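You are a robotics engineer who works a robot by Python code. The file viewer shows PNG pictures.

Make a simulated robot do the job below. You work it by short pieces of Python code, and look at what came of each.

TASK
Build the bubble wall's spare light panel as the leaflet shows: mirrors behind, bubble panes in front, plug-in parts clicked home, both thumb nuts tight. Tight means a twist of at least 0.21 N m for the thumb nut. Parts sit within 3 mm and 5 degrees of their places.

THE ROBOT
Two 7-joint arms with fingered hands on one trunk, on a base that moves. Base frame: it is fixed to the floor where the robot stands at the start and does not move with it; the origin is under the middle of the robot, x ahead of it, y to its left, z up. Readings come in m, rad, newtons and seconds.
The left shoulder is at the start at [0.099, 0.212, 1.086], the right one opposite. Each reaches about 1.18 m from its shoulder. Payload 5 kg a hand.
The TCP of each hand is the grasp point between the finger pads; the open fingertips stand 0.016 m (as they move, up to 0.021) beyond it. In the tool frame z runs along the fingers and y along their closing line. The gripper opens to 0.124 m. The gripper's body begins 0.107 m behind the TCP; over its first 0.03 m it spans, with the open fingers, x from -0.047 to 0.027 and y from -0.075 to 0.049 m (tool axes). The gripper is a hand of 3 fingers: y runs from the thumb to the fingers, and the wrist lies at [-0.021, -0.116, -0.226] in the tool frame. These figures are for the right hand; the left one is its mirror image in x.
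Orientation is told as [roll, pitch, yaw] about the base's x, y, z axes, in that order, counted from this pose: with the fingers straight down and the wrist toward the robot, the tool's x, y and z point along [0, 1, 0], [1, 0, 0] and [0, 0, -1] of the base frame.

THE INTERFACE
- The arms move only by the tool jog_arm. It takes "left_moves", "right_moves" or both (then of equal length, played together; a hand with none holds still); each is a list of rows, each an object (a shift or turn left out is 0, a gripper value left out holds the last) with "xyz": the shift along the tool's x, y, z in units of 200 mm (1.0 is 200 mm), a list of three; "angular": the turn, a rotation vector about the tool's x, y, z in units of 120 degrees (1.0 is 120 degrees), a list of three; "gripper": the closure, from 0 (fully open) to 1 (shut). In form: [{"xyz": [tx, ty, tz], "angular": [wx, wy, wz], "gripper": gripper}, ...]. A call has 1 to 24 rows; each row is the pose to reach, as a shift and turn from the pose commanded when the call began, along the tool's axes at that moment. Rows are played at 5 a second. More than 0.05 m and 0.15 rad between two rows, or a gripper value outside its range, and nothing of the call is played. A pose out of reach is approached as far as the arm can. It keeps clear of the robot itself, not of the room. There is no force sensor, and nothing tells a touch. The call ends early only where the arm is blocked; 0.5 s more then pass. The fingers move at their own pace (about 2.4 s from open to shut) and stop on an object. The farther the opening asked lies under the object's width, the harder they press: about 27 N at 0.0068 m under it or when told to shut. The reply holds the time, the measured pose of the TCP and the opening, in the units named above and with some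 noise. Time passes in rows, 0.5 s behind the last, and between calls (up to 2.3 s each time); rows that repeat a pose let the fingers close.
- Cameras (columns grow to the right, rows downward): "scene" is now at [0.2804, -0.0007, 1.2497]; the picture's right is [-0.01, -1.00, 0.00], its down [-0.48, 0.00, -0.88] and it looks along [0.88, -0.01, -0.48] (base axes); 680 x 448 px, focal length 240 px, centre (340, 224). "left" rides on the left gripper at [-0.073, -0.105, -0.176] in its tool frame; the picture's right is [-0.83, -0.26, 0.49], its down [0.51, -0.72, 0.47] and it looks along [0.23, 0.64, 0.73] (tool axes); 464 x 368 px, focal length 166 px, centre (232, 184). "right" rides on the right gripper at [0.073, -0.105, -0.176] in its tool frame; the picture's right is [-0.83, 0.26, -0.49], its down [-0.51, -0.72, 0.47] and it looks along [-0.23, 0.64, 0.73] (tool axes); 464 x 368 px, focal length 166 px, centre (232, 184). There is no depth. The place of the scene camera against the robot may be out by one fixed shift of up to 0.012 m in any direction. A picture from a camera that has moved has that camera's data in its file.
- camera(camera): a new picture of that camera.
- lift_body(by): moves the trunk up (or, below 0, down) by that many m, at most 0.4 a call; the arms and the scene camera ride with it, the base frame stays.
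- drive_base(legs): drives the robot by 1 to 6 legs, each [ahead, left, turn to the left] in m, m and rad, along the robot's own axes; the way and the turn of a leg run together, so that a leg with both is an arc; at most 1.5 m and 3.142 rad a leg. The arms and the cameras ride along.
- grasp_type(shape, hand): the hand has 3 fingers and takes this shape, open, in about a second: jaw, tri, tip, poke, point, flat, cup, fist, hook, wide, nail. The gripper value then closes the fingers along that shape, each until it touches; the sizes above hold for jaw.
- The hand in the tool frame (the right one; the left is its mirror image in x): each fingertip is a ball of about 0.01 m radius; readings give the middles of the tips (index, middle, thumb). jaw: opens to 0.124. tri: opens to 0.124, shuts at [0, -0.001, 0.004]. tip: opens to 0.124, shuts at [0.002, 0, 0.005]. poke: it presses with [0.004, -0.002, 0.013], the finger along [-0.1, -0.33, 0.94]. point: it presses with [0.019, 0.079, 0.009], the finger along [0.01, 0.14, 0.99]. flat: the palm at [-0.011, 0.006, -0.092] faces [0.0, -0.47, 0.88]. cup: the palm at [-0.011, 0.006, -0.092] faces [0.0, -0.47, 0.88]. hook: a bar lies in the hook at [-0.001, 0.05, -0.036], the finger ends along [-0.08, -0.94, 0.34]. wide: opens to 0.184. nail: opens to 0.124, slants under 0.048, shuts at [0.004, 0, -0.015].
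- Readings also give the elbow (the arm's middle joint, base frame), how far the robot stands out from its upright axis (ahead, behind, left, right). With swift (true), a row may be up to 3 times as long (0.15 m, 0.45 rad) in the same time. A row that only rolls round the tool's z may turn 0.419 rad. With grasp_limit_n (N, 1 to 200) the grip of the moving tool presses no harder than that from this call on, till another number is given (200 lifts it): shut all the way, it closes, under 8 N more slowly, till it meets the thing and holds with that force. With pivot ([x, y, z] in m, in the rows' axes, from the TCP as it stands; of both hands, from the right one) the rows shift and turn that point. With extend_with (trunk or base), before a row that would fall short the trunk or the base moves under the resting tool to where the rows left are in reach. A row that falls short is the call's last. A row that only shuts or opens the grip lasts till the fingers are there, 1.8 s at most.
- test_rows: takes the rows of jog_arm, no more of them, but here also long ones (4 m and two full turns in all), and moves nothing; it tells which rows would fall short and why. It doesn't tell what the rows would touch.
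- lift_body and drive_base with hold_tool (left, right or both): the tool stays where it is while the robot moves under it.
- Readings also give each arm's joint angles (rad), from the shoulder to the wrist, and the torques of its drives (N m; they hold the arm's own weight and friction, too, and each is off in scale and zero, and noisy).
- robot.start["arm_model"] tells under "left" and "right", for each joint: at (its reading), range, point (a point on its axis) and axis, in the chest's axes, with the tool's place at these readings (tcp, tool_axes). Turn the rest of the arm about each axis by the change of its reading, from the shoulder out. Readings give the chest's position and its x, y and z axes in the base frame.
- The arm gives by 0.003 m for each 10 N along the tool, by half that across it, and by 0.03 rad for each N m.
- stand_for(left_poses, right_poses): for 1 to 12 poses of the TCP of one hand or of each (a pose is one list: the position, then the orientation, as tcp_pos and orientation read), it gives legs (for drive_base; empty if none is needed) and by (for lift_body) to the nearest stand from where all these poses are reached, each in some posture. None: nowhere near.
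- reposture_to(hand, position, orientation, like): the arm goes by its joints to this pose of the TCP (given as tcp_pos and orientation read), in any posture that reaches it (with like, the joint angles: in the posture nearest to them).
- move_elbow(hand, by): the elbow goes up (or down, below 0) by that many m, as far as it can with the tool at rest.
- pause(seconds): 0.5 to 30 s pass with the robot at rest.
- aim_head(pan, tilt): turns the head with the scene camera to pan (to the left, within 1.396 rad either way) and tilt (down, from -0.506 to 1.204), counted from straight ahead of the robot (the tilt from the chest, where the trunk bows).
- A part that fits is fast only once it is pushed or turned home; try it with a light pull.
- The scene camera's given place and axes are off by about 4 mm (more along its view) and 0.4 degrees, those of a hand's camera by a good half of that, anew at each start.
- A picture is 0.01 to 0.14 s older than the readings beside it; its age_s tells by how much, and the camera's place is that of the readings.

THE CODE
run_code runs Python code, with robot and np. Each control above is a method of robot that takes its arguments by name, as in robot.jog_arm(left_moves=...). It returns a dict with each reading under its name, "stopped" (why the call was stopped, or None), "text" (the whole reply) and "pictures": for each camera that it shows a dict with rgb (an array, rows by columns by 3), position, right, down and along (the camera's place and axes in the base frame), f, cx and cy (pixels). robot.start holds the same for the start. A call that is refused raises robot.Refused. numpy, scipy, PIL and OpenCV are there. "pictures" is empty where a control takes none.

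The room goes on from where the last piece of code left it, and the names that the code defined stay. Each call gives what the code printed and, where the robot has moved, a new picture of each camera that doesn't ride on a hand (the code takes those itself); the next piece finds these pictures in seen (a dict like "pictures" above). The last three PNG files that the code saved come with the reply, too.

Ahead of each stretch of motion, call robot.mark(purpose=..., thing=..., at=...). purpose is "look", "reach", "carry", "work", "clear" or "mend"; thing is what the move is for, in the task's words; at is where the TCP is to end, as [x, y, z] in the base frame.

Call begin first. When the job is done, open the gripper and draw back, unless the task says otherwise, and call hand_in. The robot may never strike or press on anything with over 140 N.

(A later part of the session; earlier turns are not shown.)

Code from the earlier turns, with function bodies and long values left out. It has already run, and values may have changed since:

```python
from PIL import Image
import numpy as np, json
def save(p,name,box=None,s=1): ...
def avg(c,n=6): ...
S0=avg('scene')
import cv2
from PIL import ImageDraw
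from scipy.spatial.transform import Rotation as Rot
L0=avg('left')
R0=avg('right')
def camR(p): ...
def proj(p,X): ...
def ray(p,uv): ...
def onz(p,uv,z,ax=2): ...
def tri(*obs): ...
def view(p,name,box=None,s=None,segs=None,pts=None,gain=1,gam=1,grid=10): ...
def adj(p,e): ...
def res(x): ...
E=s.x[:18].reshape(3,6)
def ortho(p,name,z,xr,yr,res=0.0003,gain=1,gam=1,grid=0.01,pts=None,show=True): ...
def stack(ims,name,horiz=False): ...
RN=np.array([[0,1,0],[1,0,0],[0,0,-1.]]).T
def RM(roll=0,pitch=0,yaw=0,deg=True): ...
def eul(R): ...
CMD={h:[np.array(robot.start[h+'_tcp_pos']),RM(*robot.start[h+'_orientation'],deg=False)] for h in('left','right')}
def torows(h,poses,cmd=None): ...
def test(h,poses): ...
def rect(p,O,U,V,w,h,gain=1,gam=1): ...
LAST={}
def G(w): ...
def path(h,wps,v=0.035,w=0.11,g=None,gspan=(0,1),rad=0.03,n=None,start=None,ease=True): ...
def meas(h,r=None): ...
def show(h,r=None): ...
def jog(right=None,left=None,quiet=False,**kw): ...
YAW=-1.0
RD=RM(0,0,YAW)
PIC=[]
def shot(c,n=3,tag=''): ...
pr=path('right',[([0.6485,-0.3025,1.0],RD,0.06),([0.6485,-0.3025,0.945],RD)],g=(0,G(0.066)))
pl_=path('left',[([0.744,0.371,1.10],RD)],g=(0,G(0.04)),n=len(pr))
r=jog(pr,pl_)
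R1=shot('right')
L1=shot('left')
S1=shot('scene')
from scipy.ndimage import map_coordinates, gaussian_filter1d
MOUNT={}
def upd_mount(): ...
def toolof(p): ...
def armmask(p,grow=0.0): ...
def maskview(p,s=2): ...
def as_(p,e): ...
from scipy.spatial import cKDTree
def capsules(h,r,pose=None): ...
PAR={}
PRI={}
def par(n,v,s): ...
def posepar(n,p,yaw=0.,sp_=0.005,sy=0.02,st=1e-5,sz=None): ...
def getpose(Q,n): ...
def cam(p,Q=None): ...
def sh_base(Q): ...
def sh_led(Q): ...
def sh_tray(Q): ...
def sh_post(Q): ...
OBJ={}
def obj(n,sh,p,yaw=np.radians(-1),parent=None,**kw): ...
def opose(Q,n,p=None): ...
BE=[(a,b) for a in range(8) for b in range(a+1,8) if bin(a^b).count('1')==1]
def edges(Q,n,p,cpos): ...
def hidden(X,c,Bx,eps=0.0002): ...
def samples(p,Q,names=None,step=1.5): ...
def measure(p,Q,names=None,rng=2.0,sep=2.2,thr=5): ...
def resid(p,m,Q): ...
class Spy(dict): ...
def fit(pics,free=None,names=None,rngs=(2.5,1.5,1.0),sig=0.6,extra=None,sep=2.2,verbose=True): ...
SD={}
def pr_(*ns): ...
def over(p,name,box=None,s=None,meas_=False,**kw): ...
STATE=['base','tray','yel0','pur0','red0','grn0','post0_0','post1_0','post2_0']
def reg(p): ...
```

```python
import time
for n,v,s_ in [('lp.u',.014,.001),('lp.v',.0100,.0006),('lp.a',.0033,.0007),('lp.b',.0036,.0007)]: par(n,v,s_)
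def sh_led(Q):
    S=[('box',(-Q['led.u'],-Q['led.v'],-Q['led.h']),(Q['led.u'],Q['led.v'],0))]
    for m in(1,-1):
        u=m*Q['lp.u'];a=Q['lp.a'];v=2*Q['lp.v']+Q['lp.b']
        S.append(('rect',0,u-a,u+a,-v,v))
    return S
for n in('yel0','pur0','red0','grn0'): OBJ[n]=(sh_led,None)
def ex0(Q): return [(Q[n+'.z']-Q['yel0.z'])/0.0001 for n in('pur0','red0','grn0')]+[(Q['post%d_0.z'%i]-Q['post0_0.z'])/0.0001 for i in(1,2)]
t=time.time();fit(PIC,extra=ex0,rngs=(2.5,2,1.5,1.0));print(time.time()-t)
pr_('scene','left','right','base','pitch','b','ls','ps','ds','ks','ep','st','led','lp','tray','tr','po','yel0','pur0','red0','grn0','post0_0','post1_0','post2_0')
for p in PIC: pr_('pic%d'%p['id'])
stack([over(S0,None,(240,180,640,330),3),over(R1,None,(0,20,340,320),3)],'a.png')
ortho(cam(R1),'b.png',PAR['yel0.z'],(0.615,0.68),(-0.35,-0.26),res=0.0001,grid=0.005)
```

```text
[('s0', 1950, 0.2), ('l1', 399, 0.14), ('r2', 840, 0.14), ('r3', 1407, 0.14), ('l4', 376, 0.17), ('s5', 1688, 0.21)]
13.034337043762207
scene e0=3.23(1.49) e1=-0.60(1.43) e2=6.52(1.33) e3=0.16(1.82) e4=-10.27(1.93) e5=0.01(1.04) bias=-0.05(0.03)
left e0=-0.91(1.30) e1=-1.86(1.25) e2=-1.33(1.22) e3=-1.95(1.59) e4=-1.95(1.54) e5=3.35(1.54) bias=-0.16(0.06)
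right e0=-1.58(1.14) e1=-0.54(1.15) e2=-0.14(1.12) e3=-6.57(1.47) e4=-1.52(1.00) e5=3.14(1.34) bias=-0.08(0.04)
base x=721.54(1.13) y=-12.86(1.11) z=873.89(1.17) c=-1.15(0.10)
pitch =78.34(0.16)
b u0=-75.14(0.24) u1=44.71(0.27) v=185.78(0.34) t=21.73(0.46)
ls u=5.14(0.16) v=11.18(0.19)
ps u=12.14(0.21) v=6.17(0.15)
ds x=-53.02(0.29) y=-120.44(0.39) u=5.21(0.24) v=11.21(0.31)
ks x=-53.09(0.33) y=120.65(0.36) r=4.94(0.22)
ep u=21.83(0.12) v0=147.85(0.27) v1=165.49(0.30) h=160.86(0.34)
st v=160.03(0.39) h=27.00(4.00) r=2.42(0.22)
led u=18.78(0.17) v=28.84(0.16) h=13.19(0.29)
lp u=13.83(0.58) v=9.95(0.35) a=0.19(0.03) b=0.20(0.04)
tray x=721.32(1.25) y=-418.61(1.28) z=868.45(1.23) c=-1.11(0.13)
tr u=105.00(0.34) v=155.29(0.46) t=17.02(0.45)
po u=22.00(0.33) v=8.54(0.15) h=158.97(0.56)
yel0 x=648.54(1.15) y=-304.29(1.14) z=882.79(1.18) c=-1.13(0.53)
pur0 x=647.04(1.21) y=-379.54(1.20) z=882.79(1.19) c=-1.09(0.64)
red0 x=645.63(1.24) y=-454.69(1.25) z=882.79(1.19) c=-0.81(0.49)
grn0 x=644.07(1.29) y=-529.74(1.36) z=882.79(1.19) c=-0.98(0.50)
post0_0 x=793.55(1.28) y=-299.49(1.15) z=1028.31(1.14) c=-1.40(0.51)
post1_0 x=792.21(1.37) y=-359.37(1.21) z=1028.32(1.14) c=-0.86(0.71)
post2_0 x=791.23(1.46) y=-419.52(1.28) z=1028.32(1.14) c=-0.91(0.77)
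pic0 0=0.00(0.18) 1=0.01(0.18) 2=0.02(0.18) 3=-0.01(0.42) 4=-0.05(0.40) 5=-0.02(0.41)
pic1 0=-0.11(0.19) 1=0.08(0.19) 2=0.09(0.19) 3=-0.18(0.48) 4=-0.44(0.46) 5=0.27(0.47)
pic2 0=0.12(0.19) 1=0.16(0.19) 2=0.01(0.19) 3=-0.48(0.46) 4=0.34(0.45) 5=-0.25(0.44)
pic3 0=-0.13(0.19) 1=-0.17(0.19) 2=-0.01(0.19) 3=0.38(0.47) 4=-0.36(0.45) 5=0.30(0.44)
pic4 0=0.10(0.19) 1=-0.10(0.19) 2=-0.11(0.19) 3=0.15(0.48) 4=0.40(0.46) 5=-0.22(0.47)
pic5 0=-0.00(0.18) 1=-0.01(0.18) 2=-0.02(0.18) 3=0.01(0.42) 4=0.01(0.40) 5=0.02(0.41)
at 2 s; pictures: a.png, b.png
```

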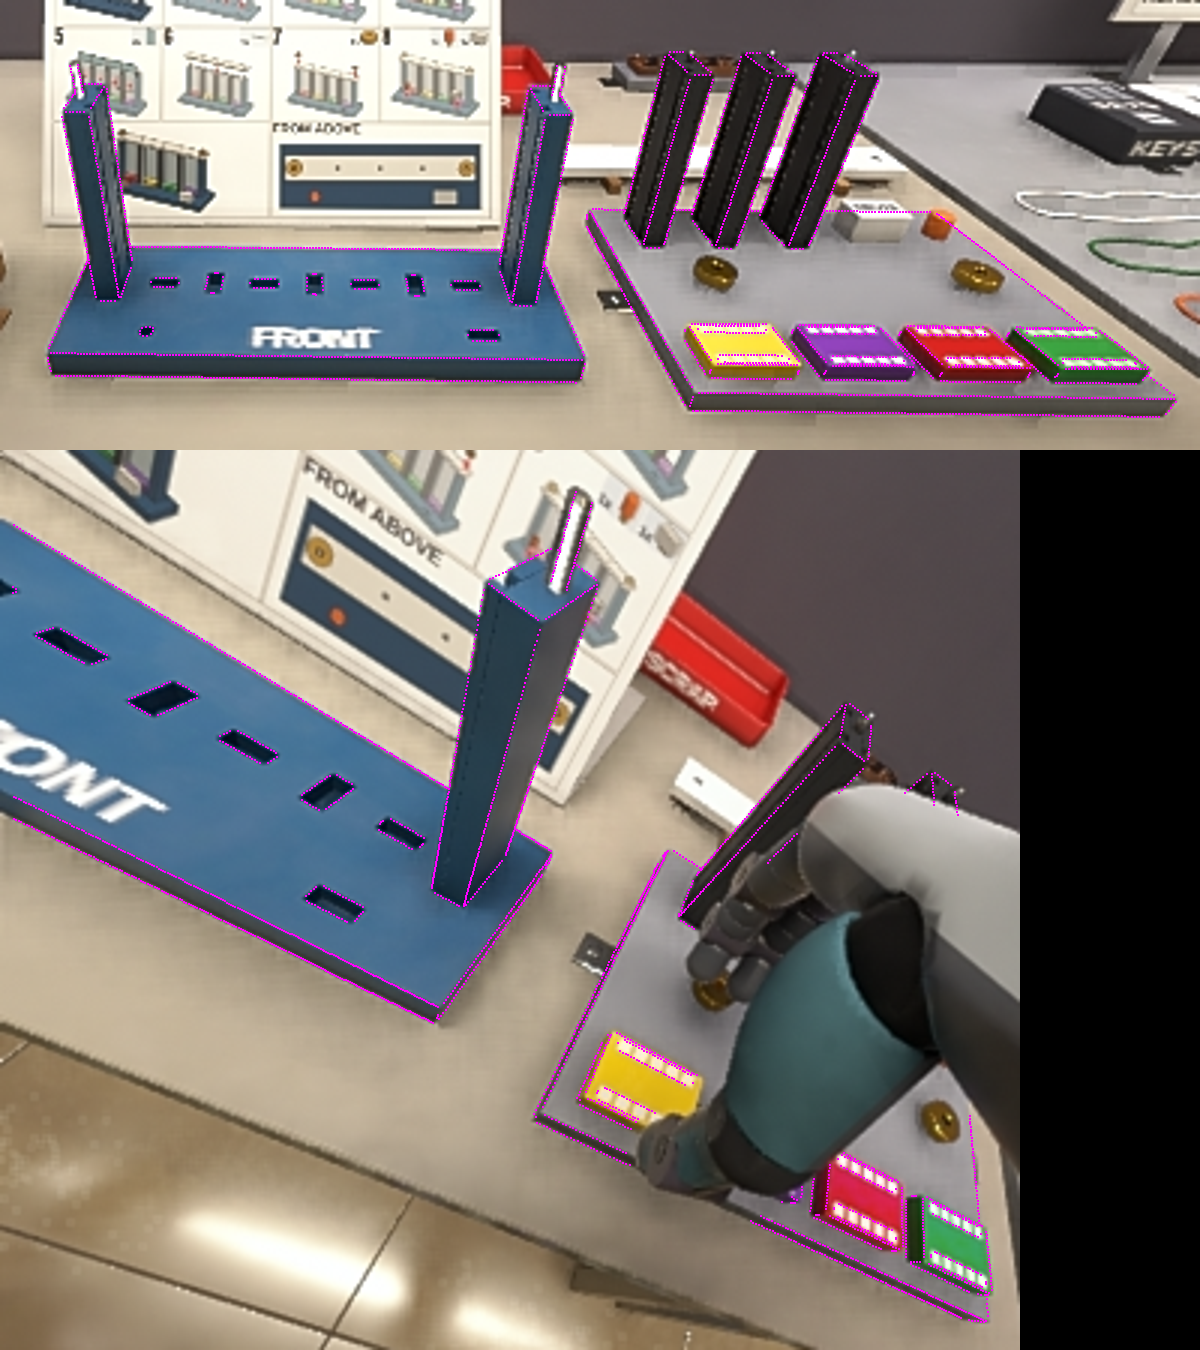

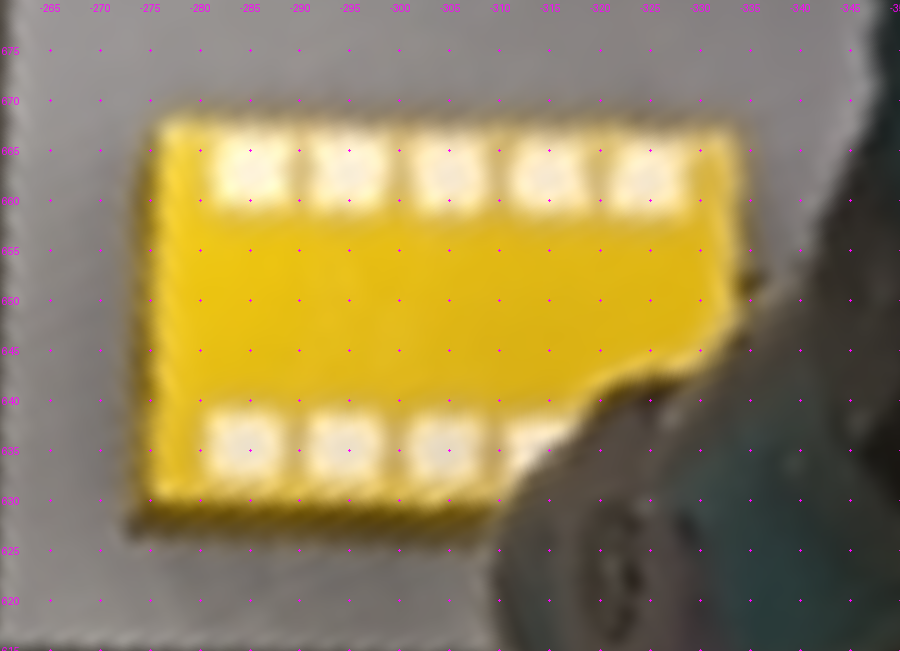

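```python
NOW={}
def snap(tag='',cs=('right','left','scene'),n=3):
    ps={c:avg(c,n if c in cs else 1) for c in('right','left','scene')}
    for c,p in ps.items(): p['cam']=c;p['tag']=tag;p['r']=LAST['r']
    for h in('right','left'):
        pp,RR=meas(h); MS[h].append((RR.T@(ps[h]['position']-pp),RR.T@camR(ps[h])))
        if len(MS[h])<=FREEZE: MOUNT[h]=(np.mean([m[0] for m in MS[h]],0),Rot.from_matrix([m[1] for m in MS[h]]).mean().as_matrix(),len(MS[h]))
    tool={h:toolof(ps[h]) for h in('right','left')}
    for c in cs: ps[c]['tool']=tool;PIC.append(ps[c]);reg(ps[c])
    NOW.update(ps);NOW['tool']=tool
    return [ps[c] for c in cs]
FREEZE=40
MS={h:[] for h in('right','left')}
for h,ps in(('right',(R0,R1)),('left',(L0,L1))):
    for p in ps: pp,RR=meas(h,p['r']);MS[h].append((RR.T@(p['position']-pp),RR.T@camR(p)))
NOW['tool']={'right':toolof(R1),'left':toolof(L1)}
def off(h):
    p,R=NOW['tool'][h]; return p-CMD[h][0],R@CMD[h][1].T
def poff(h):
    d,R=off(h); print(h,'actual',np.round(NOW['tool'][h][0]*1000,2),'eul',np.round(eul(NOW['tool'][h][1]),2),'act-cmd',np.round(d*1000,2),np.round(np.degrees(Rot.from_matrix(R).as_rotvec()),2))
def C(h,p,R):
    d,dR=off(h); return (np.array(p)-d,dR.T@R)
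poff('right');poff('left')
YAW=-1.14;RD=RM(0,0,YAW)
tgt=np.array([0.6490,-0.3023,0.8840])
robot.mark(purpose='reach',thing='yellow LED module',at=tgt.tolist())
pr=path('right',[C('right',tgt,RD)],v=0.02,g=(G(0.066),G(0.052)))
pr+=[(pr[-1][0],pr[-1][1],G(0.029))]
jog(pr)
a,b=snap('yel grasp',('right','scene'));poff('right')
stack([over(a,None,(150,130,320,280),5),over(b,None,(440,230,560,330),6)],'a.png',True)
```

```text
right actual [ 649.85 -301.33  944.72] eul [-0.03  0.24 -1.09] act-cmd [ 1.35  1.17 -0.28] [-0.03  0.24 -0.09]
left actual [ 743.68  371.97 1100.29] eul [ 0.28  0.17 -1.08] act-cmd [-0.32  0.97  0.29] [ 0.28  0.17 -0.08]
R t=5.0 pos [ 648.9 -302.4  884.2] err [ 1.2  1.1 -0.1] rot err [ 0.14 -0.05  0.02] open 0.0354 tips [[8.1, 26.7, 4.3], [-16.2, 27.8, 4.6], [0.1, -25.8, 3.0]] 
right actual [ 647.92 -303.35  884.1 ] eul [ 0.08 -0.27 -1.09] act-cmd [ 0.27  0.13 -0.19] [ 0.04 -0.03 -0.04]
at 5 s; pictures: scene, a.png
```

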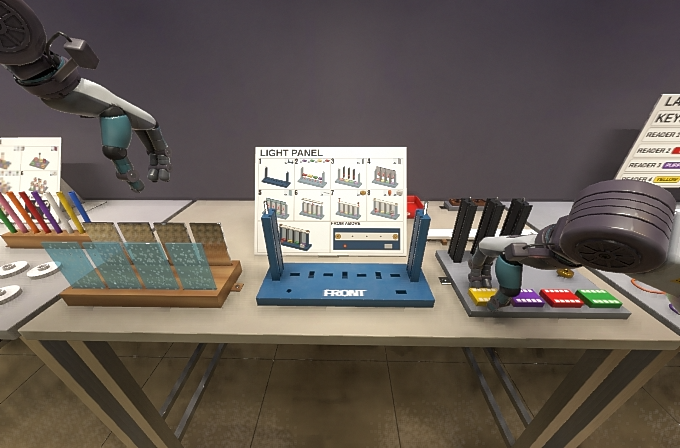

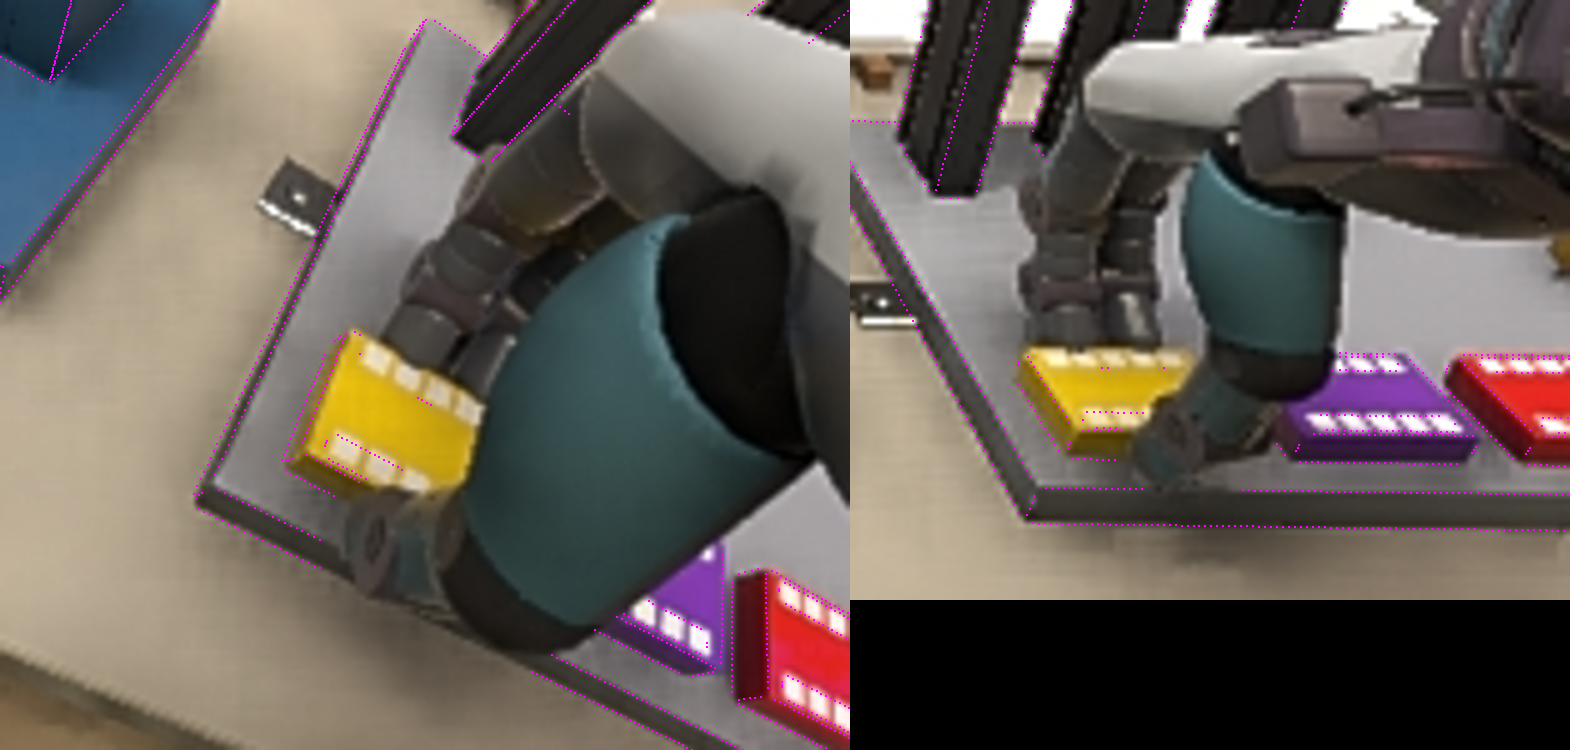

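```python
def caps_of(p):
    if 'caps' not in p:
        cs=[]
        for h in('left','right'):
            pose=p['tool'][h] if 'tool' in p else (toolof(p) if p['cam']==h else None)
            c=capsules(h,p['r'],pose); cs+=c[:-2] if p['cam']==h else c
        p['caps']=np.array([np.r_[a+(b-a)*t,rr] for a,b,rr in cs for t in np.linspace(0,1,int(np.linalg.norm(b-a)/rr*3)+2)])
    return p['caps']
def byhand(p,X,c):
    S=caps_of(p);d=X-c;D=np.linalg.norm(d,axis=1);d=d/D[:,None];s=S[:,:3]-c;t=d@s.T;q=(s*s).sum(1)-t*t
    return ((q<S[:,3]**2)&(t>0)&(t<D[:,None]-0.002)).any(1)
def samples(p,Q,names=None,step=1.5):
    c=cam(p,Q);EB={n:edges(Q,n,p,c['position']) for n in p['objs']};Bx=[b for n in EB for b in EB[n][1]];H,W=p['rgb'].shape[:2]
    rows=[];Xs=[];nm=[]
    for n in p['objs']:
        for k,(A,B) in enumerate(EB[n][0]):
            if min((A-c['position'])@c['along'],(B-c['position'])@c['along'])<0.02: continue
            q=proj(c,[A,B]);L=np.linalg.norm(q[1]-q[0])
            if L<1.0 or L>3000: continue
            m=min(1.5,L*0.45)/L;ts=np.linspace(m,1-m,max(1,int((L-2)/step))+2)[1:-1] if L<6 else np.linspace(m,1-m,max(2,int((L-3)/step)+1))
            X=A+ts[:,None]*(B-A);uv=proj(c,X);d=(q[1]-q[0])/L
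            ok=(uv[:,0]>4)&(uv[:,0]<W-4)&(uv[:,1]>4)&(uv[:,1]<H-4)
            for t,u,x in zip(ts[ok],uv[ok],X[ok]): rows.append((n,k,t,u[0],u[1],-d[1],d[0]));Xs.append(x)
    if not rows: return []
    Xs=np.array(Xs);ok=~hidden(Xs,c['position'],Bx);ok[ok]&=~byhand(p,Xs[ok],c['position'])
    return [r for r,o in zip(rows,ok) if o]
def inhand(n,src,h='right',sh=None,p=None,sp_=0.002,st=0.03,sy=0.03):
    p=p or NOW[h];o,R=opose(PAR,src,p);tp,tR=p['tool'][h];tR=tR@RN.T
    obj(n,sh or OBJ[src][0],tR.T@(o-tp),parent=h,sp_=sp_,st=st,sy=sy)
    for k,v in zip('abc',Rot.from_matrix(tR.T@R).as_euler('xyz')): par(n+'.'+k,v,PRI[n+'.'+k][1])
def swap(a,b,pics=()):
    for L in [STATE]+[p['objs'] for p in pics]:
        if a in L: L.remove(a)
        if b and b not in L: L.append(b)
def wpose(n,p=None):
    o,R=opose(PAR,n,p or NOW); e=Rot.from_matrix(R).as_euler('xyz',degrees=True); print(n,'world',np.round(o*1000,2),np.round(e,2)); return o,R
inhand('yelH0','yel0');swap('yel0','yelH0',[a,b])
fit([a,b],free=['yelH0'],names=['yelH0'],rngs=(3,2,1.2));pr_('yelH0');wpose('yelH0');wpose('yel0')
stack([over(a,None,(170,170,260,260),8),over(b,None,(460,270,520,320),10)],'a.png',True)
```

```text
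[('r6', 73, 0.19), ('s7', 55, 0.28)]
yelH0 x=1.58(0.57) y=-2.03(0.33) z=-1.00(0.80) a=-0.58(1.03) b=0.82(1.01) c=0.67(0.74)
yelH0 world [ 649.46 -305.41  883.1 ] [-0.51  0.55 -0.42]
yel0 world [ 648.54 -304.29  882.79] [ 0.    0.   -1.13]
at 5 s; pictures: a.png
```

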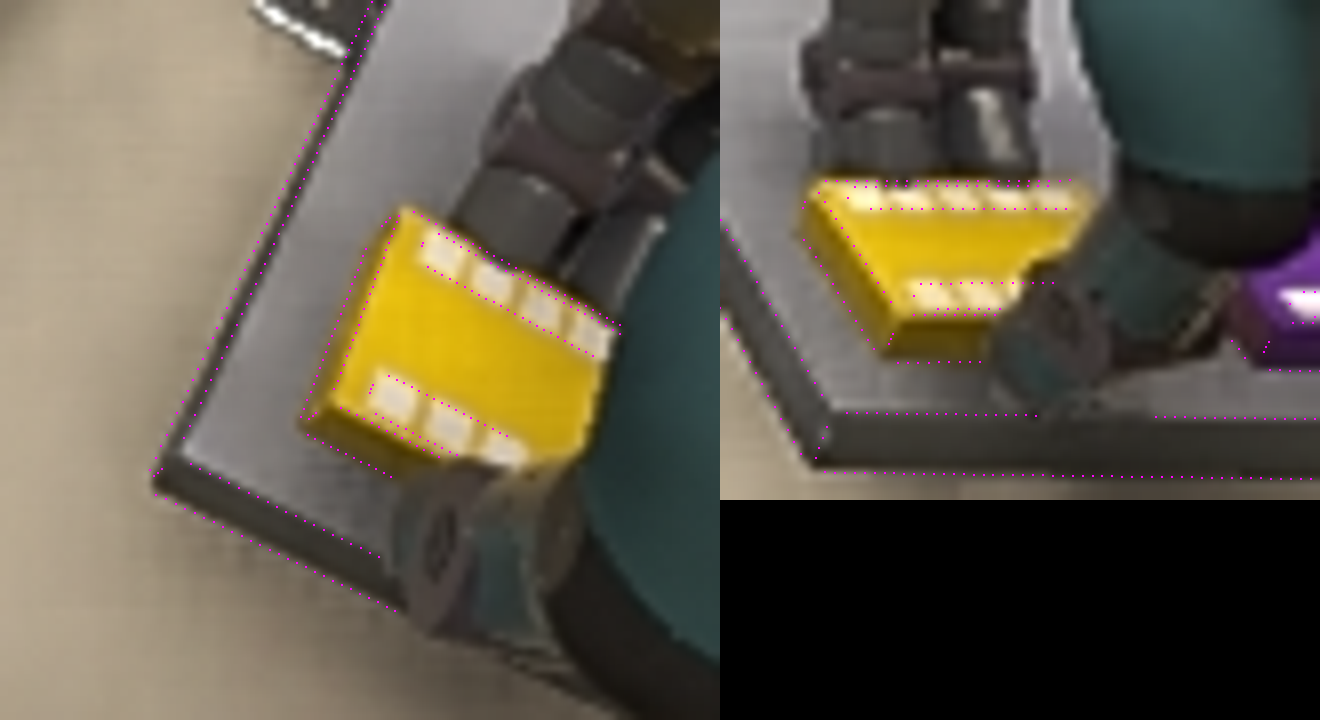

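```python
for p in PIC:
    for i in range(6): PRI['pic%d.%d'%(p['id'],i)]=(0.,0.0006 if i<3 else 0.0012)
fit(PIC,extra=ex0,rngs=(1.5,1.2,1.0))
pr_('scene','left','right','base','pitch','b','ep','st','led','lp','tray','tr','po','yel0','yelH0');wpose('yelH0')
for p in PIC: print(p['cam'],end=' ');pr_('pic%d'%p['id'])
for p in PIC:
    if p['cam']=='scene': print(p['position'],p['along'],p['right'],p['r']['chest position'],p['r']['robot x, y, heading'])
print(r['text'][-400:]); print(LAST['r']['text'])
```

```text
[('s0', 1956, 0.19), ('l1', 414, 0.14), ('r2', 878, 0.12), ('r3', 1473, 0.12), ('l4', 386, 0.18), ('s5', 1715, 0.19), ('r6', 1957, 0.12), ('s7', 1731, 0.2)]
scene e0=3.50(1.42) e1=-0.27(1.27) e2=7.39(1.35) e3=0.80(1.62) e4=-10.42(2.10) e5=-0.05(1.26) bias=-0.09(0.03)
left e0=0.08(1.34) e1=-1.19(1.24) e2=-1.03(1.21) e3=-1.12(1.89) e4=-1.49(1.68) e5=2.12(1.82) bias=-0.20(0.05)
right e0=-1.83(1.04) e1=-0.14(1.04) e2=-0.11(1.06) e3=-4.20(1.57) e4=-1.86(1.29) e5=2.58(1.63) bias=-0.11(0.03)
base x=721.03(1.05) y=-13.03(1.03) z=874.75(1.06) c=-1.10(0.12)
pitch =78.10(0.17)
b u0=-74.93(0.21) u1=44.71(0.24) v=185.22(0.38) t=21.89(0.35)
ep u=21.80(0.12) v0=147.38(0.30) v1=165.14(0.33) h=160.25(0.36)
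st v=160.18(0.34) h=27.00(4.00) r=2.76(0.11)
led u=18.81(0.12) v=28.87(0.13) h=13.29(0.21)
lp u=13.97(0.45) v=9.94(0.32) a=0.20(0.03) b=0.20(0.03)
tray x=721.48(1.14) y=-418.09(1.14) z=868.89(1.10) c=-1.09(0.13)
tr u=104.81(0.33) v=155.04(0.43) t=17.41(0.36)
po u=21.97(0.27) v=8.68(0.11) h=158.94(0.51)
yel0 x=648.77(1.03) y=-304.02(1.01) z=882.90(1.06) c=-1.03(0.50)
yelH0 x=1.16(1.08) y=-0.98(1.02) z=-0.24(1.17) a=-0.38(0.99) b=1.13(1.03) c=0.84(0.72)
yelH0 world [ 649.06 -304.35  883.86] [-0.31  0.86 -0.25]
scene pic0 0=0.02(0.45) 1=0.03(0.48) 2=0.09(0.41) 3=0.03(0.92) 4=-0.10(0.84) 5=-0.04(0.75)
left pic1 0=-0.24(0.52) 1=0.11(0.50) 2=0.27(0.54) 3=-0.39(1.09) 4=-0.82(1.04) 5=0.56(1.06)
right pic2 0=0.29(0.49) 1=0.43(0.49) 2=-0.07(0.51) 3=-1.17(0.96) 4=0.76(0.92) 5=0.09(0.82)
right pic3 0=0.07(0.40) 1=-0.26(0.42) 2=0.03(0.39) 3=0.32(0.96) 4=-0.69(0.88) 5=0.98(0.76)
left pic4 0=0.24(0.53) 1=-0.22(0.51) 2=-0.37(0.54) 3=0.29(1.10) 4=0.68(1.03) 5=-0.37(1.07)
scene pic5 0=-0.02(0.45) 1=-0.03(0.48) 2=-0.02(0.41) 3=0.04(0.92) 4=-0.04(0.84) 5=0.03(0.75)
right pic6 0=-0.52(0.41) 1=-0.19(0.42) 2=0.04(0.41) 3=0.47(0.95) 4=-0.23(0.89) 5=-0.84(0.76)
scene pic7 0=0.02(0.45) 1=0.00(0.48) 2=-0.02(0.41) 3=-0.05(0.92) 4=-0.09(0.84) 5=0.01(0.75)
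[ 0.2804 -0.0007  1.2497] [ 0.8773 -0.0066 -0.48  ] [-0.0075 -1.      0.    ] [0.0819, 0.0002, 1.0977] [-0.0005, 0.0021, 0.001]
[ 0.2799 -0.0007  1.2513] [ 0.8773 -0.0066 -0.4799] [-0.0075 -1.      0.0001] [0.0828, 0.0007, 1.1007] [-0.0005, 0.0021, 0.001]
[ 0.28   -0.0007  1.2513] [ 0.8773 -0.0066 -0.48  ] [-0.0075 -1.      0.    ] [0.0829, 0.0006, 1.1007] [-0.0005, 0.0021, 0.001]
 a turn about the tool's z of: [2.793, -1.745]
right joints allow a turn about the tool's z of: [5.411, -0.524]
trunk travel left (down, up): [-0.275, 0.288]
robot x, y, heading: [-0.0005, 0.0021, 0.001]
stands out: [0.822, 0.297, 0.715, 0.74]
chest position: [0.0828, 0.0007, 1.1007]
chest axes: [[0.8082, 0.0, -0.5889], [0.0, 1.0, -0.0001], [0.5889, 0.0001, 0.8082]]
head pan, tilt: [-0.007, 0.501]
time: 5.0
left_tcp_pos: [0.7432, 0.3714, 1.1002]
left_orientation: [0.003, 0.002, -0.017]
left_opening: 0.0412
left_shape: jaw
left_fingertips: [[-0.0081, 0.0299, 0.005], [0.0149, 0.0294, 0.0046], [-0.0002, -0.0314, 0.0028]]
left_joint angles: [2.03, 1.079, -0.805, 1.857, 1.243, -1.677, 0.602]
left_joint torques: [33.23, 7.54, 15.62, -0.96, -0.85, 1.66, -0.08]
left_elbow: [0.3486, 0.6183, 1.072]
right_tcp_pos: [0.6489, -0.3024, 0.8842]
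right_orientation: [0.003, -0.005, -0.018]
right_opening: 0.0354
right_shape: jaw
right_fingertips: [[0.0081, 0.0267, 0.0043], [-0.0162, 0.0278, 0.0046], [0.0001, -0.0258, 0.003]]
right_joint angles: [1.567, 1.237, -0.801, 2.29, -2.149, 1.443, -2.189]
right_joint torques: [31.55, 12.7, 20.29, 0.71, -0.74, -0.73, -0.53]
right_elbow: [0.2596, -0.6554, 1.0023]
right joints allow a turn about the tool's z of: [5.411, -0.524]
trunk travel left (down, up): [-0.275, 0.288]
robot x, y, heading: [-0.0005, 0.0021, 0.001]
stands out: [0.821, 0.297, 0.715, 0.746]
chest position: [0.0829, 0.0006, 1.1007]
chest axes: [[0.8081, 0.0, -0.589], [0.0, 1.0, 0.0], [0.589, 0.0, 0.8081]]
head pan, tilt: [-0.007, 0.501]
at 5 s; pictures: none, as the robot has not moved
```

```python
def B(u,v,w=0):
    o,R=getpose(PAR,'base'); return o+R@np.array([u,v,w])
def place(n,o,R=None,h='right',tilt=True):
    "tool pose that puts in-hand object n at (o,R)"
    if R is None: R=getpose(PAR,'base')[1]
    t,Rr=getpose(PAR,n)
    if not tilt: Rr=Rot.from_euler('z',PAR[n+'.c']).as_matrix()
    tR=R@Rr.T; return o-tR@t,tR@RN
p0=CMD['right'][0]
tp,tR=place('yelH0',B(0,0.039,0.014+0.020),tilt=False); print(tp,eul(tR))
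robot.mark(purpose='carry',thing='yellow LED module',at=place('yelH0',B(0,0.039,0.014),tilt=False)[0].tolist())
pr=path('right',[(p0+[0,0,0.016],CMD['right'][1])],n=2,ease=False)
pr+=path('right',[(p0+[0,0,0.04],CMD['right'][1],0.02),([0.613,-0.245,0.935],RD,0.04),([0.613,-0.10,0.935],RD,0.04),(tp+[0,0,0.012],tR,0.02),(tp,tR)],start=pr[-1][:2])
pr+=[pr[-1]]
jog(pr)
inhand('yelH1','yelH0');swap('yelH0','yelH1')
a,b,c=snap('yel hover');poff('right')
fit([a,b,c],free=['yelH1']+['pic%d'%p['id'] for p in(a,b,c)],names=['yelH1','base'],rngs=(3,2,1.2));pr_('yelH1','yelH0');wpose('yelH1');print(B(0,0.039))
for p in(a,b,c): pr_('pic%d'%p['id'])
over(a,'a.png',s=3);stack([over(b,None,(300,100,464,260),4),over(c,None,(270,200,400,310),6)],'b.png',True)
```

```text
[0.7207 0.027  0.909 ] [ 0.      0.     -1.9468]
R t=8.7 pos [722.4  27.9 909.2] err [1.7 0.9 0.2] rot err [ 0.05 -0.17  0.11] open 0.0335 tips [[8.8, 26.5, 5.1], [-14.7, 26.9, 4.3], [0.0, -26.0, 2.7]] 
right actual [722.24  29.07 908.77] eul [-0.11 -0.05 -1.81] act-cmd [ 1.59  2.1  -0.23] [-0.11 -0.05  0.14]
[('r8', 1218, 0.31), ('l9', 388, 0.2), ('s10', 659, 0.19)]
yelH1 x=-0.19(0.41) y=-1.02(0.25) z=-0.57(0.60) a=-0.20(0.86) b=0.98(1.08) c=1.22(0.69)
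yelH0 x=1.16(1.08) y=-0.98(1.02) z=-0.24(1.17) a=-0.38(0.99) b=1.13(1.03) c=0.84(0.72)
yelH1 world [722.01  28.05 908.2 ] [-0.31  0.93 -0.59]
[0.7218 0.026  0.8748]
pic8 0=0.14(0.09) 1=0.07(0.11) 2=-0.73(0.10) 3=-0.65(0.42) 4=0.31(0.40) 5=0.05(0.38)
pic9 0=0.17(0.17) 1=-0.22(0.15) 2=-0.20(0.17) 3=0.31(0.45) 4=0.57(0.38) 5=-0.40(0.43)
pic10 0=-0.01(0.17) 1=0.01(0.17) 2=-0.01(0.19) 3=-0.02(0.33) 4=-0.02(0.33) 5=-0.01(0.46)
at 9 s; pictures: scene, a.png, b.png
```

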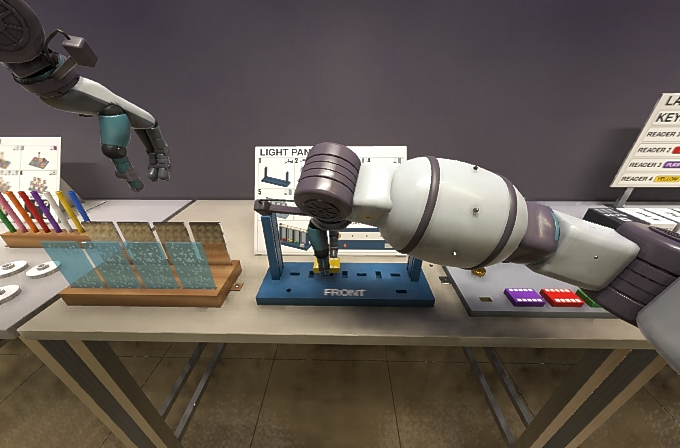

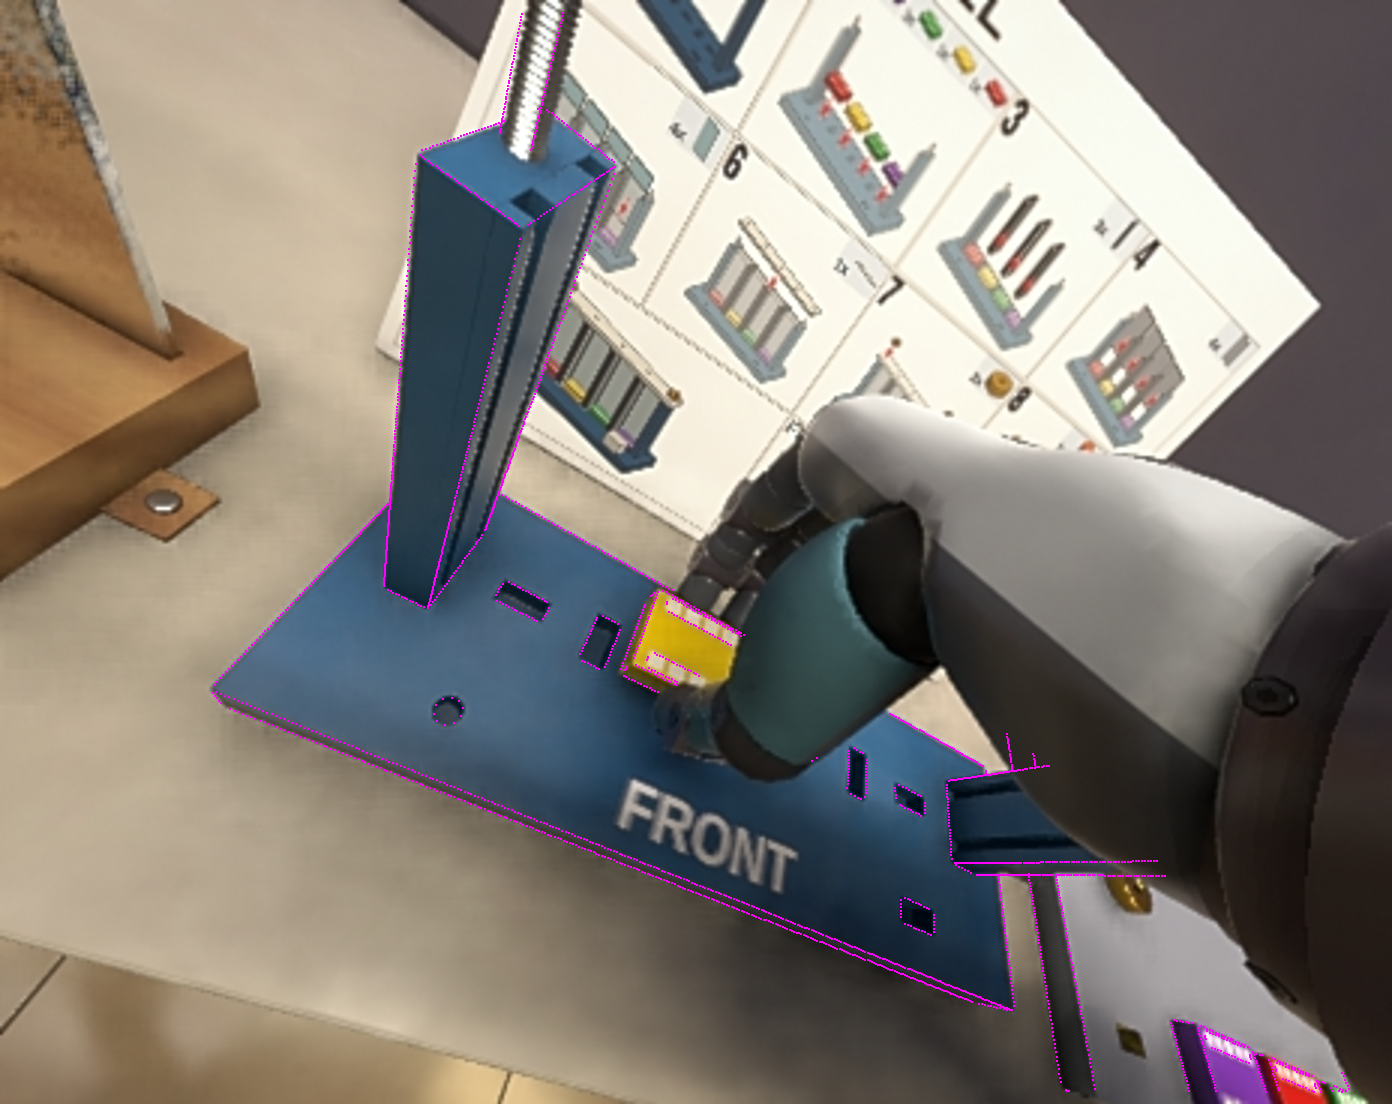

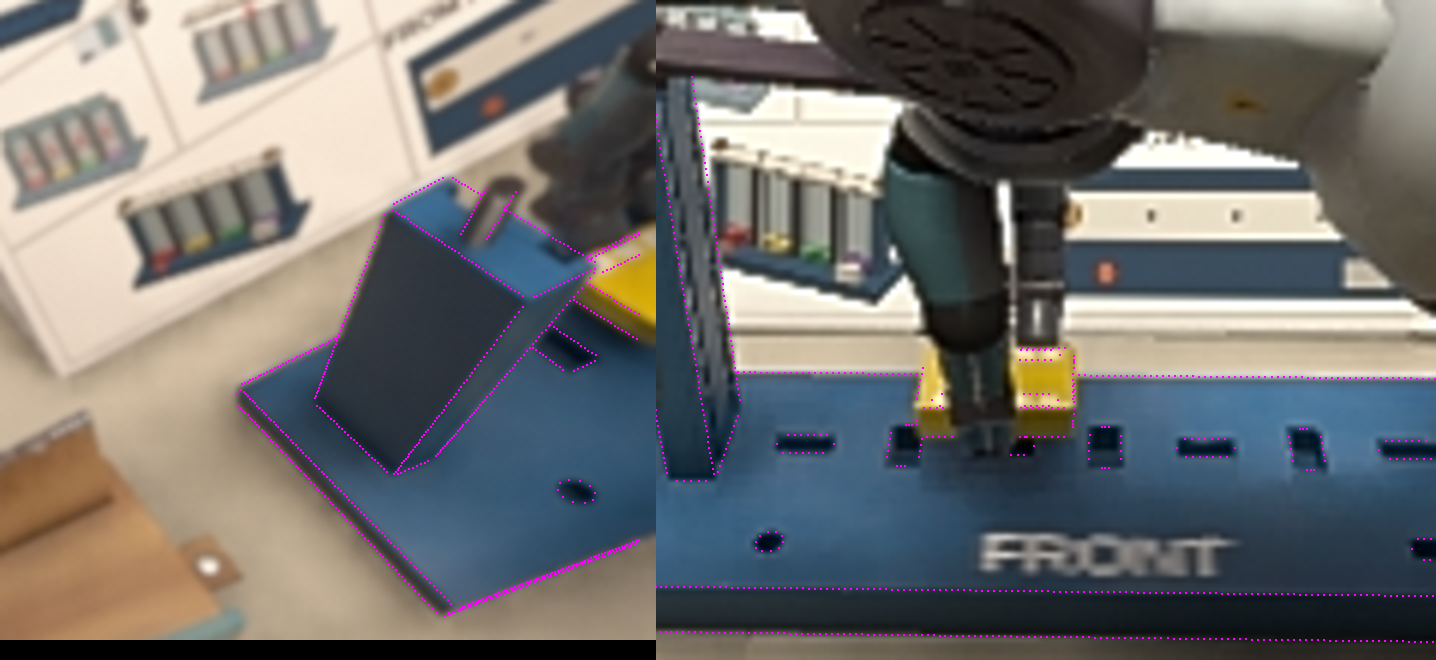

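```python
def reg(p):
    p['id']=len([q for q in PIC if 'id' in q]);p['objs']=list(STATE)
    for i in range(6): par('pic%d.%d'%(p['id'],i),0.,(0.0006 if i<3 else 0.0012)*(0.4 if p['cam']=='scene' else 1))
for p in PIC:
    for i in range(6): PRI['pic%d.%d'%(p['id'],i)]=(0.,(0.0006 if i<3 else 0.0012)*(0.4 if p['cam']=='scene' else 1))
par('st.v',0.158,0.003);par('st.r',0.003,0.0005)
fit(PIC,extra=ex0,rngs=(3,1.5,1.0))
pr_('scene','left','right','base','pitch','b','ep','st','ls','ps','led','lp','tray','tr','po','yel0','yelH0','yelH1');wpose('yelH1');print(B(0,PAR['pitch']/2))
for p in PIC: print(p['cam'],end=' ');pr_('pic%d'%p['id'])
q=robot.camera(camera='right')['pictures']['right'];print(q['position']-a['position'],len(pr))
over(a,'a.png',(120,0,280,260))
```

```text
[('s0', 1956, 0.19), ('l1', 432, 0.13), ('r2', 867, 0.12), ('r3', 1471, 0.13), ('l4', 378, 0.18), ('s5', 1717, 0.19), ('r6', 1960, 0.12), ('s7', 1729, 0.19), ('r8', 1375, 0.2), ('l9', 383, 0.16), ('s10', 999, 0.19)]
scene e0=2.75(1.18) e1=0.11(1.12) e2=7.31(1.10) e3=1.84(1.37) e4=-9.28(1.52) e5=0.13(0.83) bias=-0.10(0.02)
left e0=-0.51(1.12) e1=-1.72(1.04) e2=-0.70(1.06) e3=-1.33(1.60) e4=-0.74(1.42) e5=2.11(1.50) bias=-0.23(0.05)
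right e0=-1.88(0.91) e1=-0.26(0.93) e2=-0.40(0.96) e3=-4.50(1.27) e4=-0.85(0.96) e5=3.36(1.23) bias=-0.11(0.03)
base x=721.59(0.89) y=-12.95(0.89) z=874.56(0.91) c=-1.13(0.08)
pitch =78.17(0.13)
b u0=-75.07(0.16) u1=44.81(0.20) v=185.39(0.27) t=21.90(0.30)
ep u=21.84(0.09) v0=147.43(0.21) v1=165.21(0.23) h=160.36(0.27)
st v=157.61(0.23) h=27.00(4.00) r=2.72(0.07)
ls u=5.23(0.11) v=11.28(0.13)
ps u=12.24(0.14) v=6.26(0.10)
led u=18.83(0.11) v=28.91(0.12) h=13.32(0.18)
lp u=13.80(0.41) v=9.93(0.31) a=0.19(0.02) b=0.20(0.03)
tray x=721.68(1.02) y=-418.48(1.01) z=868.78(0.95) c=-1.15(0.10)
tr u=105.00(0.29) v=155.27(0.35) t=17.54(0.28)
po u=21.97(0.27) v=8.71(0.11) h=159.06(0.47)
yel0 x=648.87(0.94) y=-304.09(0.92) z=882.83(0.93) c=-1.12(0.50)
yelH0 x=1.33(1.01) y=-1.10(0.94) z=-0.40(1.09) a=-0.48(0.99) b=1.05(1.03) c=0.81(0.72)
yelH1 x=0.16(0.96) y=-1.05(0.92) z=-0.57(1.03) a=-0.24(0.87) b=1.04(1.10) c=1.13(0.72)
yelH1 world [722.36  28.01 908.2 ] [-0.35  0.99 -0.68]
[0.7224 0.0261 0.8746]
scene pic0 0=0.01(0.20) 1=0.01(0.20) 2=0.04(0.19) 3=0.01(0.38) 4=-0.04(0.35) 5=-0.01(0.35)
left pic1 0=-0.26(0.49) 1=0.21(0.47) 2=0.32(0.52) 3=-0.39(1.06) 4=-0.92(0.98) 5=0.69(1.01)
right pic2 0=0.29(0.48) 1=0.45(0.48) 2=-0.09(0.49) 3=-1.16(0.93) 4=0.53(0.88) 5=-0.05(0.77)
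right pic3 0=-0.09(0.36) 1=-0.26(0.38) 2=0.23(0.34) 3=0.44(0.94) 4=-0.41(0.82) 5=0.93(0.70)
left pic4 0=0.12(0.50) 1=-0.13(0.45) 2=-0.23(0.49) 3=0.16(1.07) 4=0.50(0.97) 5=-0.23(1.02)
scene pic5 0=-0.02(0.20) 1=-0.02(0.20) 2=-0.03(0.20) 3=0.04(0.38) 4=-0.00(0.35) 5=0.01(0.35)
right pic6 0=-0.60(0.35) 1=-0.17(0.38) 2=0.32(0.36) 3=0.51(0.92) 4=-0.17(0.84) 5=-0.85(0.68)
scene pic7 0=0.00(0.20) 1=0.01(0.20) 2=-0.02(0.20) 3=-0.03(0.38) 4=-0.01(0.35) 5=0.01(0.35)
right pic8 0=0.23(0.47) 1=-0.05(0.45) 2=-0.49(0.41) 3=-0.19(0.96) 4=-0.02(0.86) 5=0.27(0.73)
left pic9 0=0.09(0.50) 1=-0.24(0.45) 2=-0.15(0.49) 3=0.12(1.07) 4=0.36(0.98) 5=-0.27(1.04)
scene pic10 0=0.01(0.20) 1=0.00(0.20) 2=0.01(0.21) 3=-0.00(0.38) 4=0.01(0.37) 5=-0.01(0.38)
[0. 0. 0.] 16
at 9 s; pictures: a.png
```

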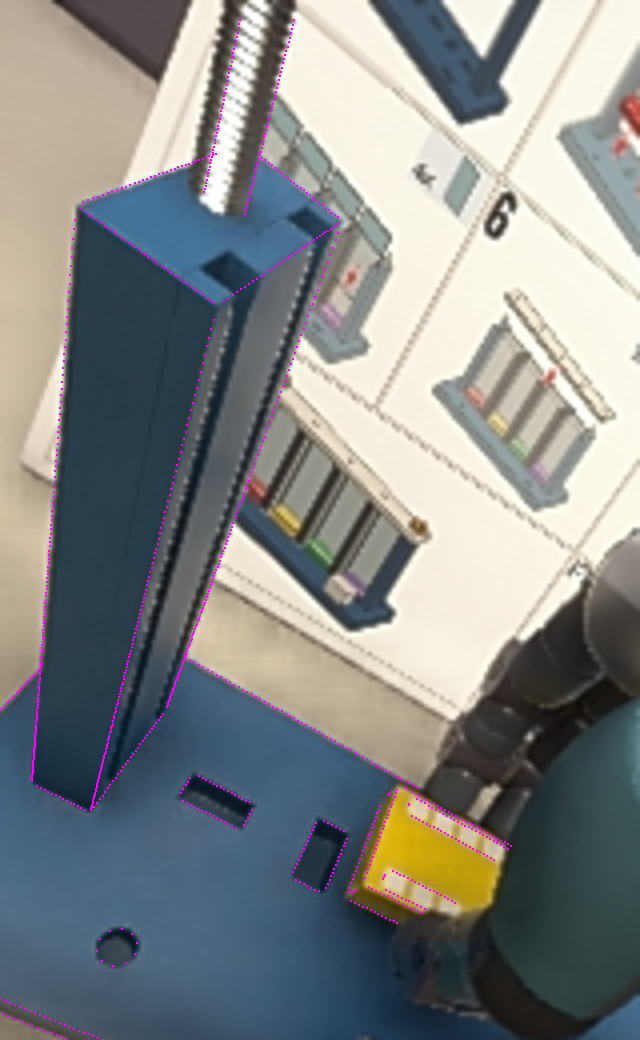

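```python
poff('left');print(L1['position']-NOW['left']['position'])
par('st.r',0.004,0.0002);par('st.v',0.158,0.002)
def align(n,o,R=None,h='right',k=1.0,tilt=False):
    tp,tR=place(n,o,R,h,tilt);d,dR=off(h);return tp-k*d,dR.T@tR
def state(n,o,h='right',cs=('right','scene'),free=True,rngs=(2,1.2),names=None):
    "new pictures, refit of the held part; prints its offset from o in the base's axes"
    ps=snap(n,cs)
    fit(ps,free=([n] if free else [])+['pic%d'%p['id'] for p in ps],names=names or [n,'base'],rngs=rngs)
    w,R=opose(PAR,n,NOW);Rb=getpose(PAR,'base')[1]
    # as seen in this hand picture: take out the picture's own pose correction
    print('part-place',np.round(Rb.T@(w-o)*1000,2),'turn',np.round(Rot.from_matrix(Rb.T@R).as_euler('xyz',degrees=True),2));pr_(n);poff(h)
    return ps
T=B(0,PAR['pitch']/2,0.014)
jog(path('right',[align('yelH1',T+[0,0,0.012],k=0.7)],n=2))
a,c=state('yelH1',T)
stack([over(a,None,(160,170,270,270),7),over(c,None,(295,245,360,290),10)],'a.png',True)
```

```text
left actual [ 743.51  371.54 1100.12] eul [ 0.24  0.14 -1.01] act-cmd [-0.49  0.54  0.12] [ 0.25  0.14 -0.02]
[-0.0002  0.0005  0.0003]
R t=9.4 pos [723.1  26.5 900.2] err [ 2.   0.8 -1.1] rot err [-0.23 -0.21  0.05] open 0.0332 tips [[8.7, 25.9, 4.8], [-14.7, 26.9, 4.3], [1.5, -26.1, 3.1]] 
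[('r11', 1179, 0.34), ('s12', 632, 0.2)]
part-place [ 0.4   0.5  10.86] turn [-0.74  0.53 -1.13]
yelH1 x=0.81(0.58) y=-0.81(0.27) z=-1.75(0.83) a=-0.59(0.95) b=0.59(1.03) c=0.10(0.74)
right actual [722.    27.47 901.16] eul [-0.16 -0.06 -2.36] act-cmd [ 0.86  1.75 -0.12] [-0.27 -0.1   0.04]
at 9 s; pictures: scene, a.png
```

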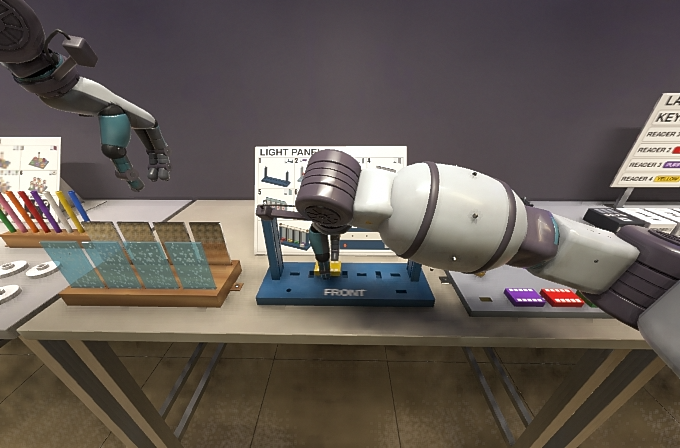

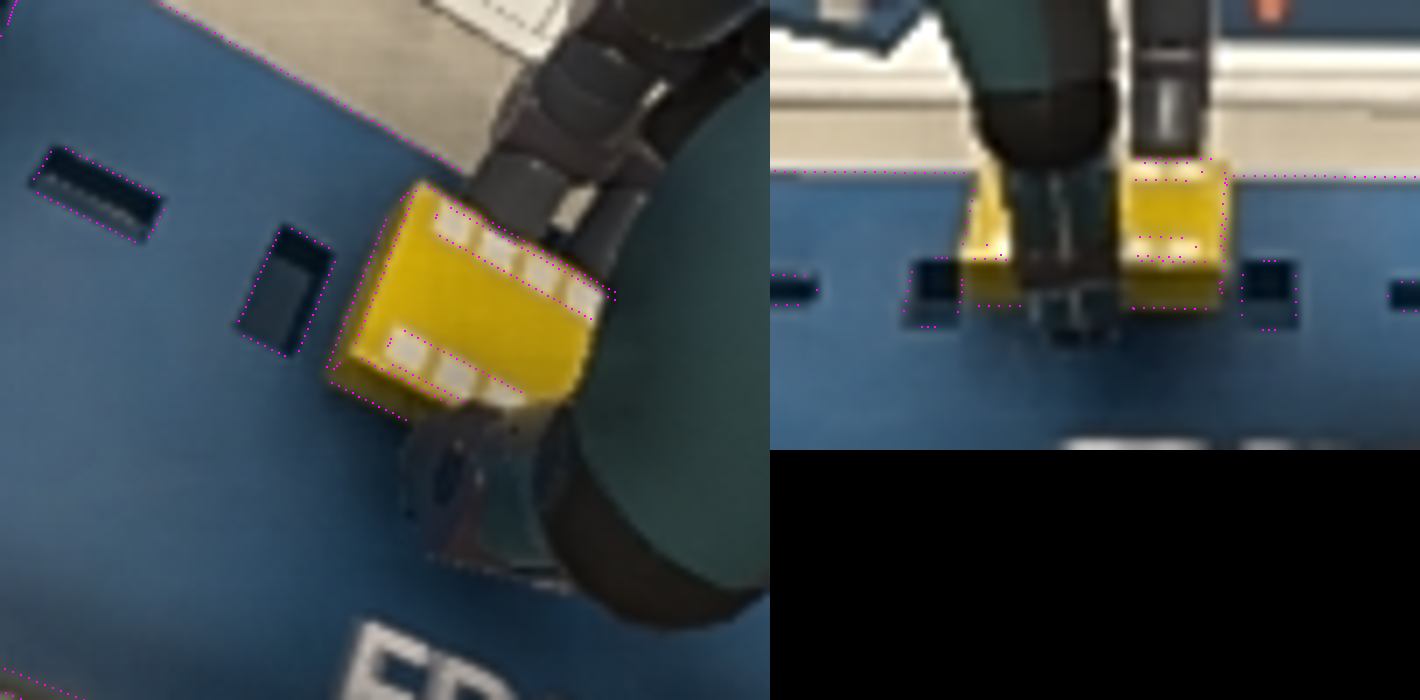

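```python
robot.mark(purpose='work',thing='yellow LED module',at=place('yelH1',T)[0].tolist())
def rel(h,d,n=2,g=None,R=None,hold=0):
    p=path(h,[(CMD[h][0]+np.array(d),CMD[h][1] if R is None else R)],n=n,ease=False,g=g);return p+[p[-1]]*hold
jog(rel('right',[0,0.0002,-0.009],n=3))
a,c=state('yelH1',T);print(LAST['r']['right_joint torques'])
stack([over(a,None,(160,170,270,270),7),over(c,None,(295,245,360,290),10)],'a.png',True)
```

```text
R t=10.5 pos [722.   25.6 893.3] err [ 0.9 -0.3  1. ] rot err [-0.24 -0.33  0.05] open 0.0331 tips [[8.7, 25.9, 4.8], [-14.7, 26.9, 4.3], [1.2, -26.4, 4.0]] 
[('r13', 1215, 0.2), ('s14', 606, 0.2)]
part-place [0.54 0.11 2.09] turn [-0.39  0.36 -1.28]
yelH1 x=0.50(0.61) y=-0.58(0.28) z=-2.07(0.89) a=-0.28(1.02) b=0.51(1.09) c=-0.14(0.78)
right actual [722.43  26.84 892.72] eul [-0.11 -0.14 -2.28] act-cmd [1.29 0.92 0.44] [-0.23 -0.19  0.12]
[49.37, -2.33, 21.31, 1.43, -1.22, -0.26, -0.46]
at 10 s; pictures: scene, a.png
```

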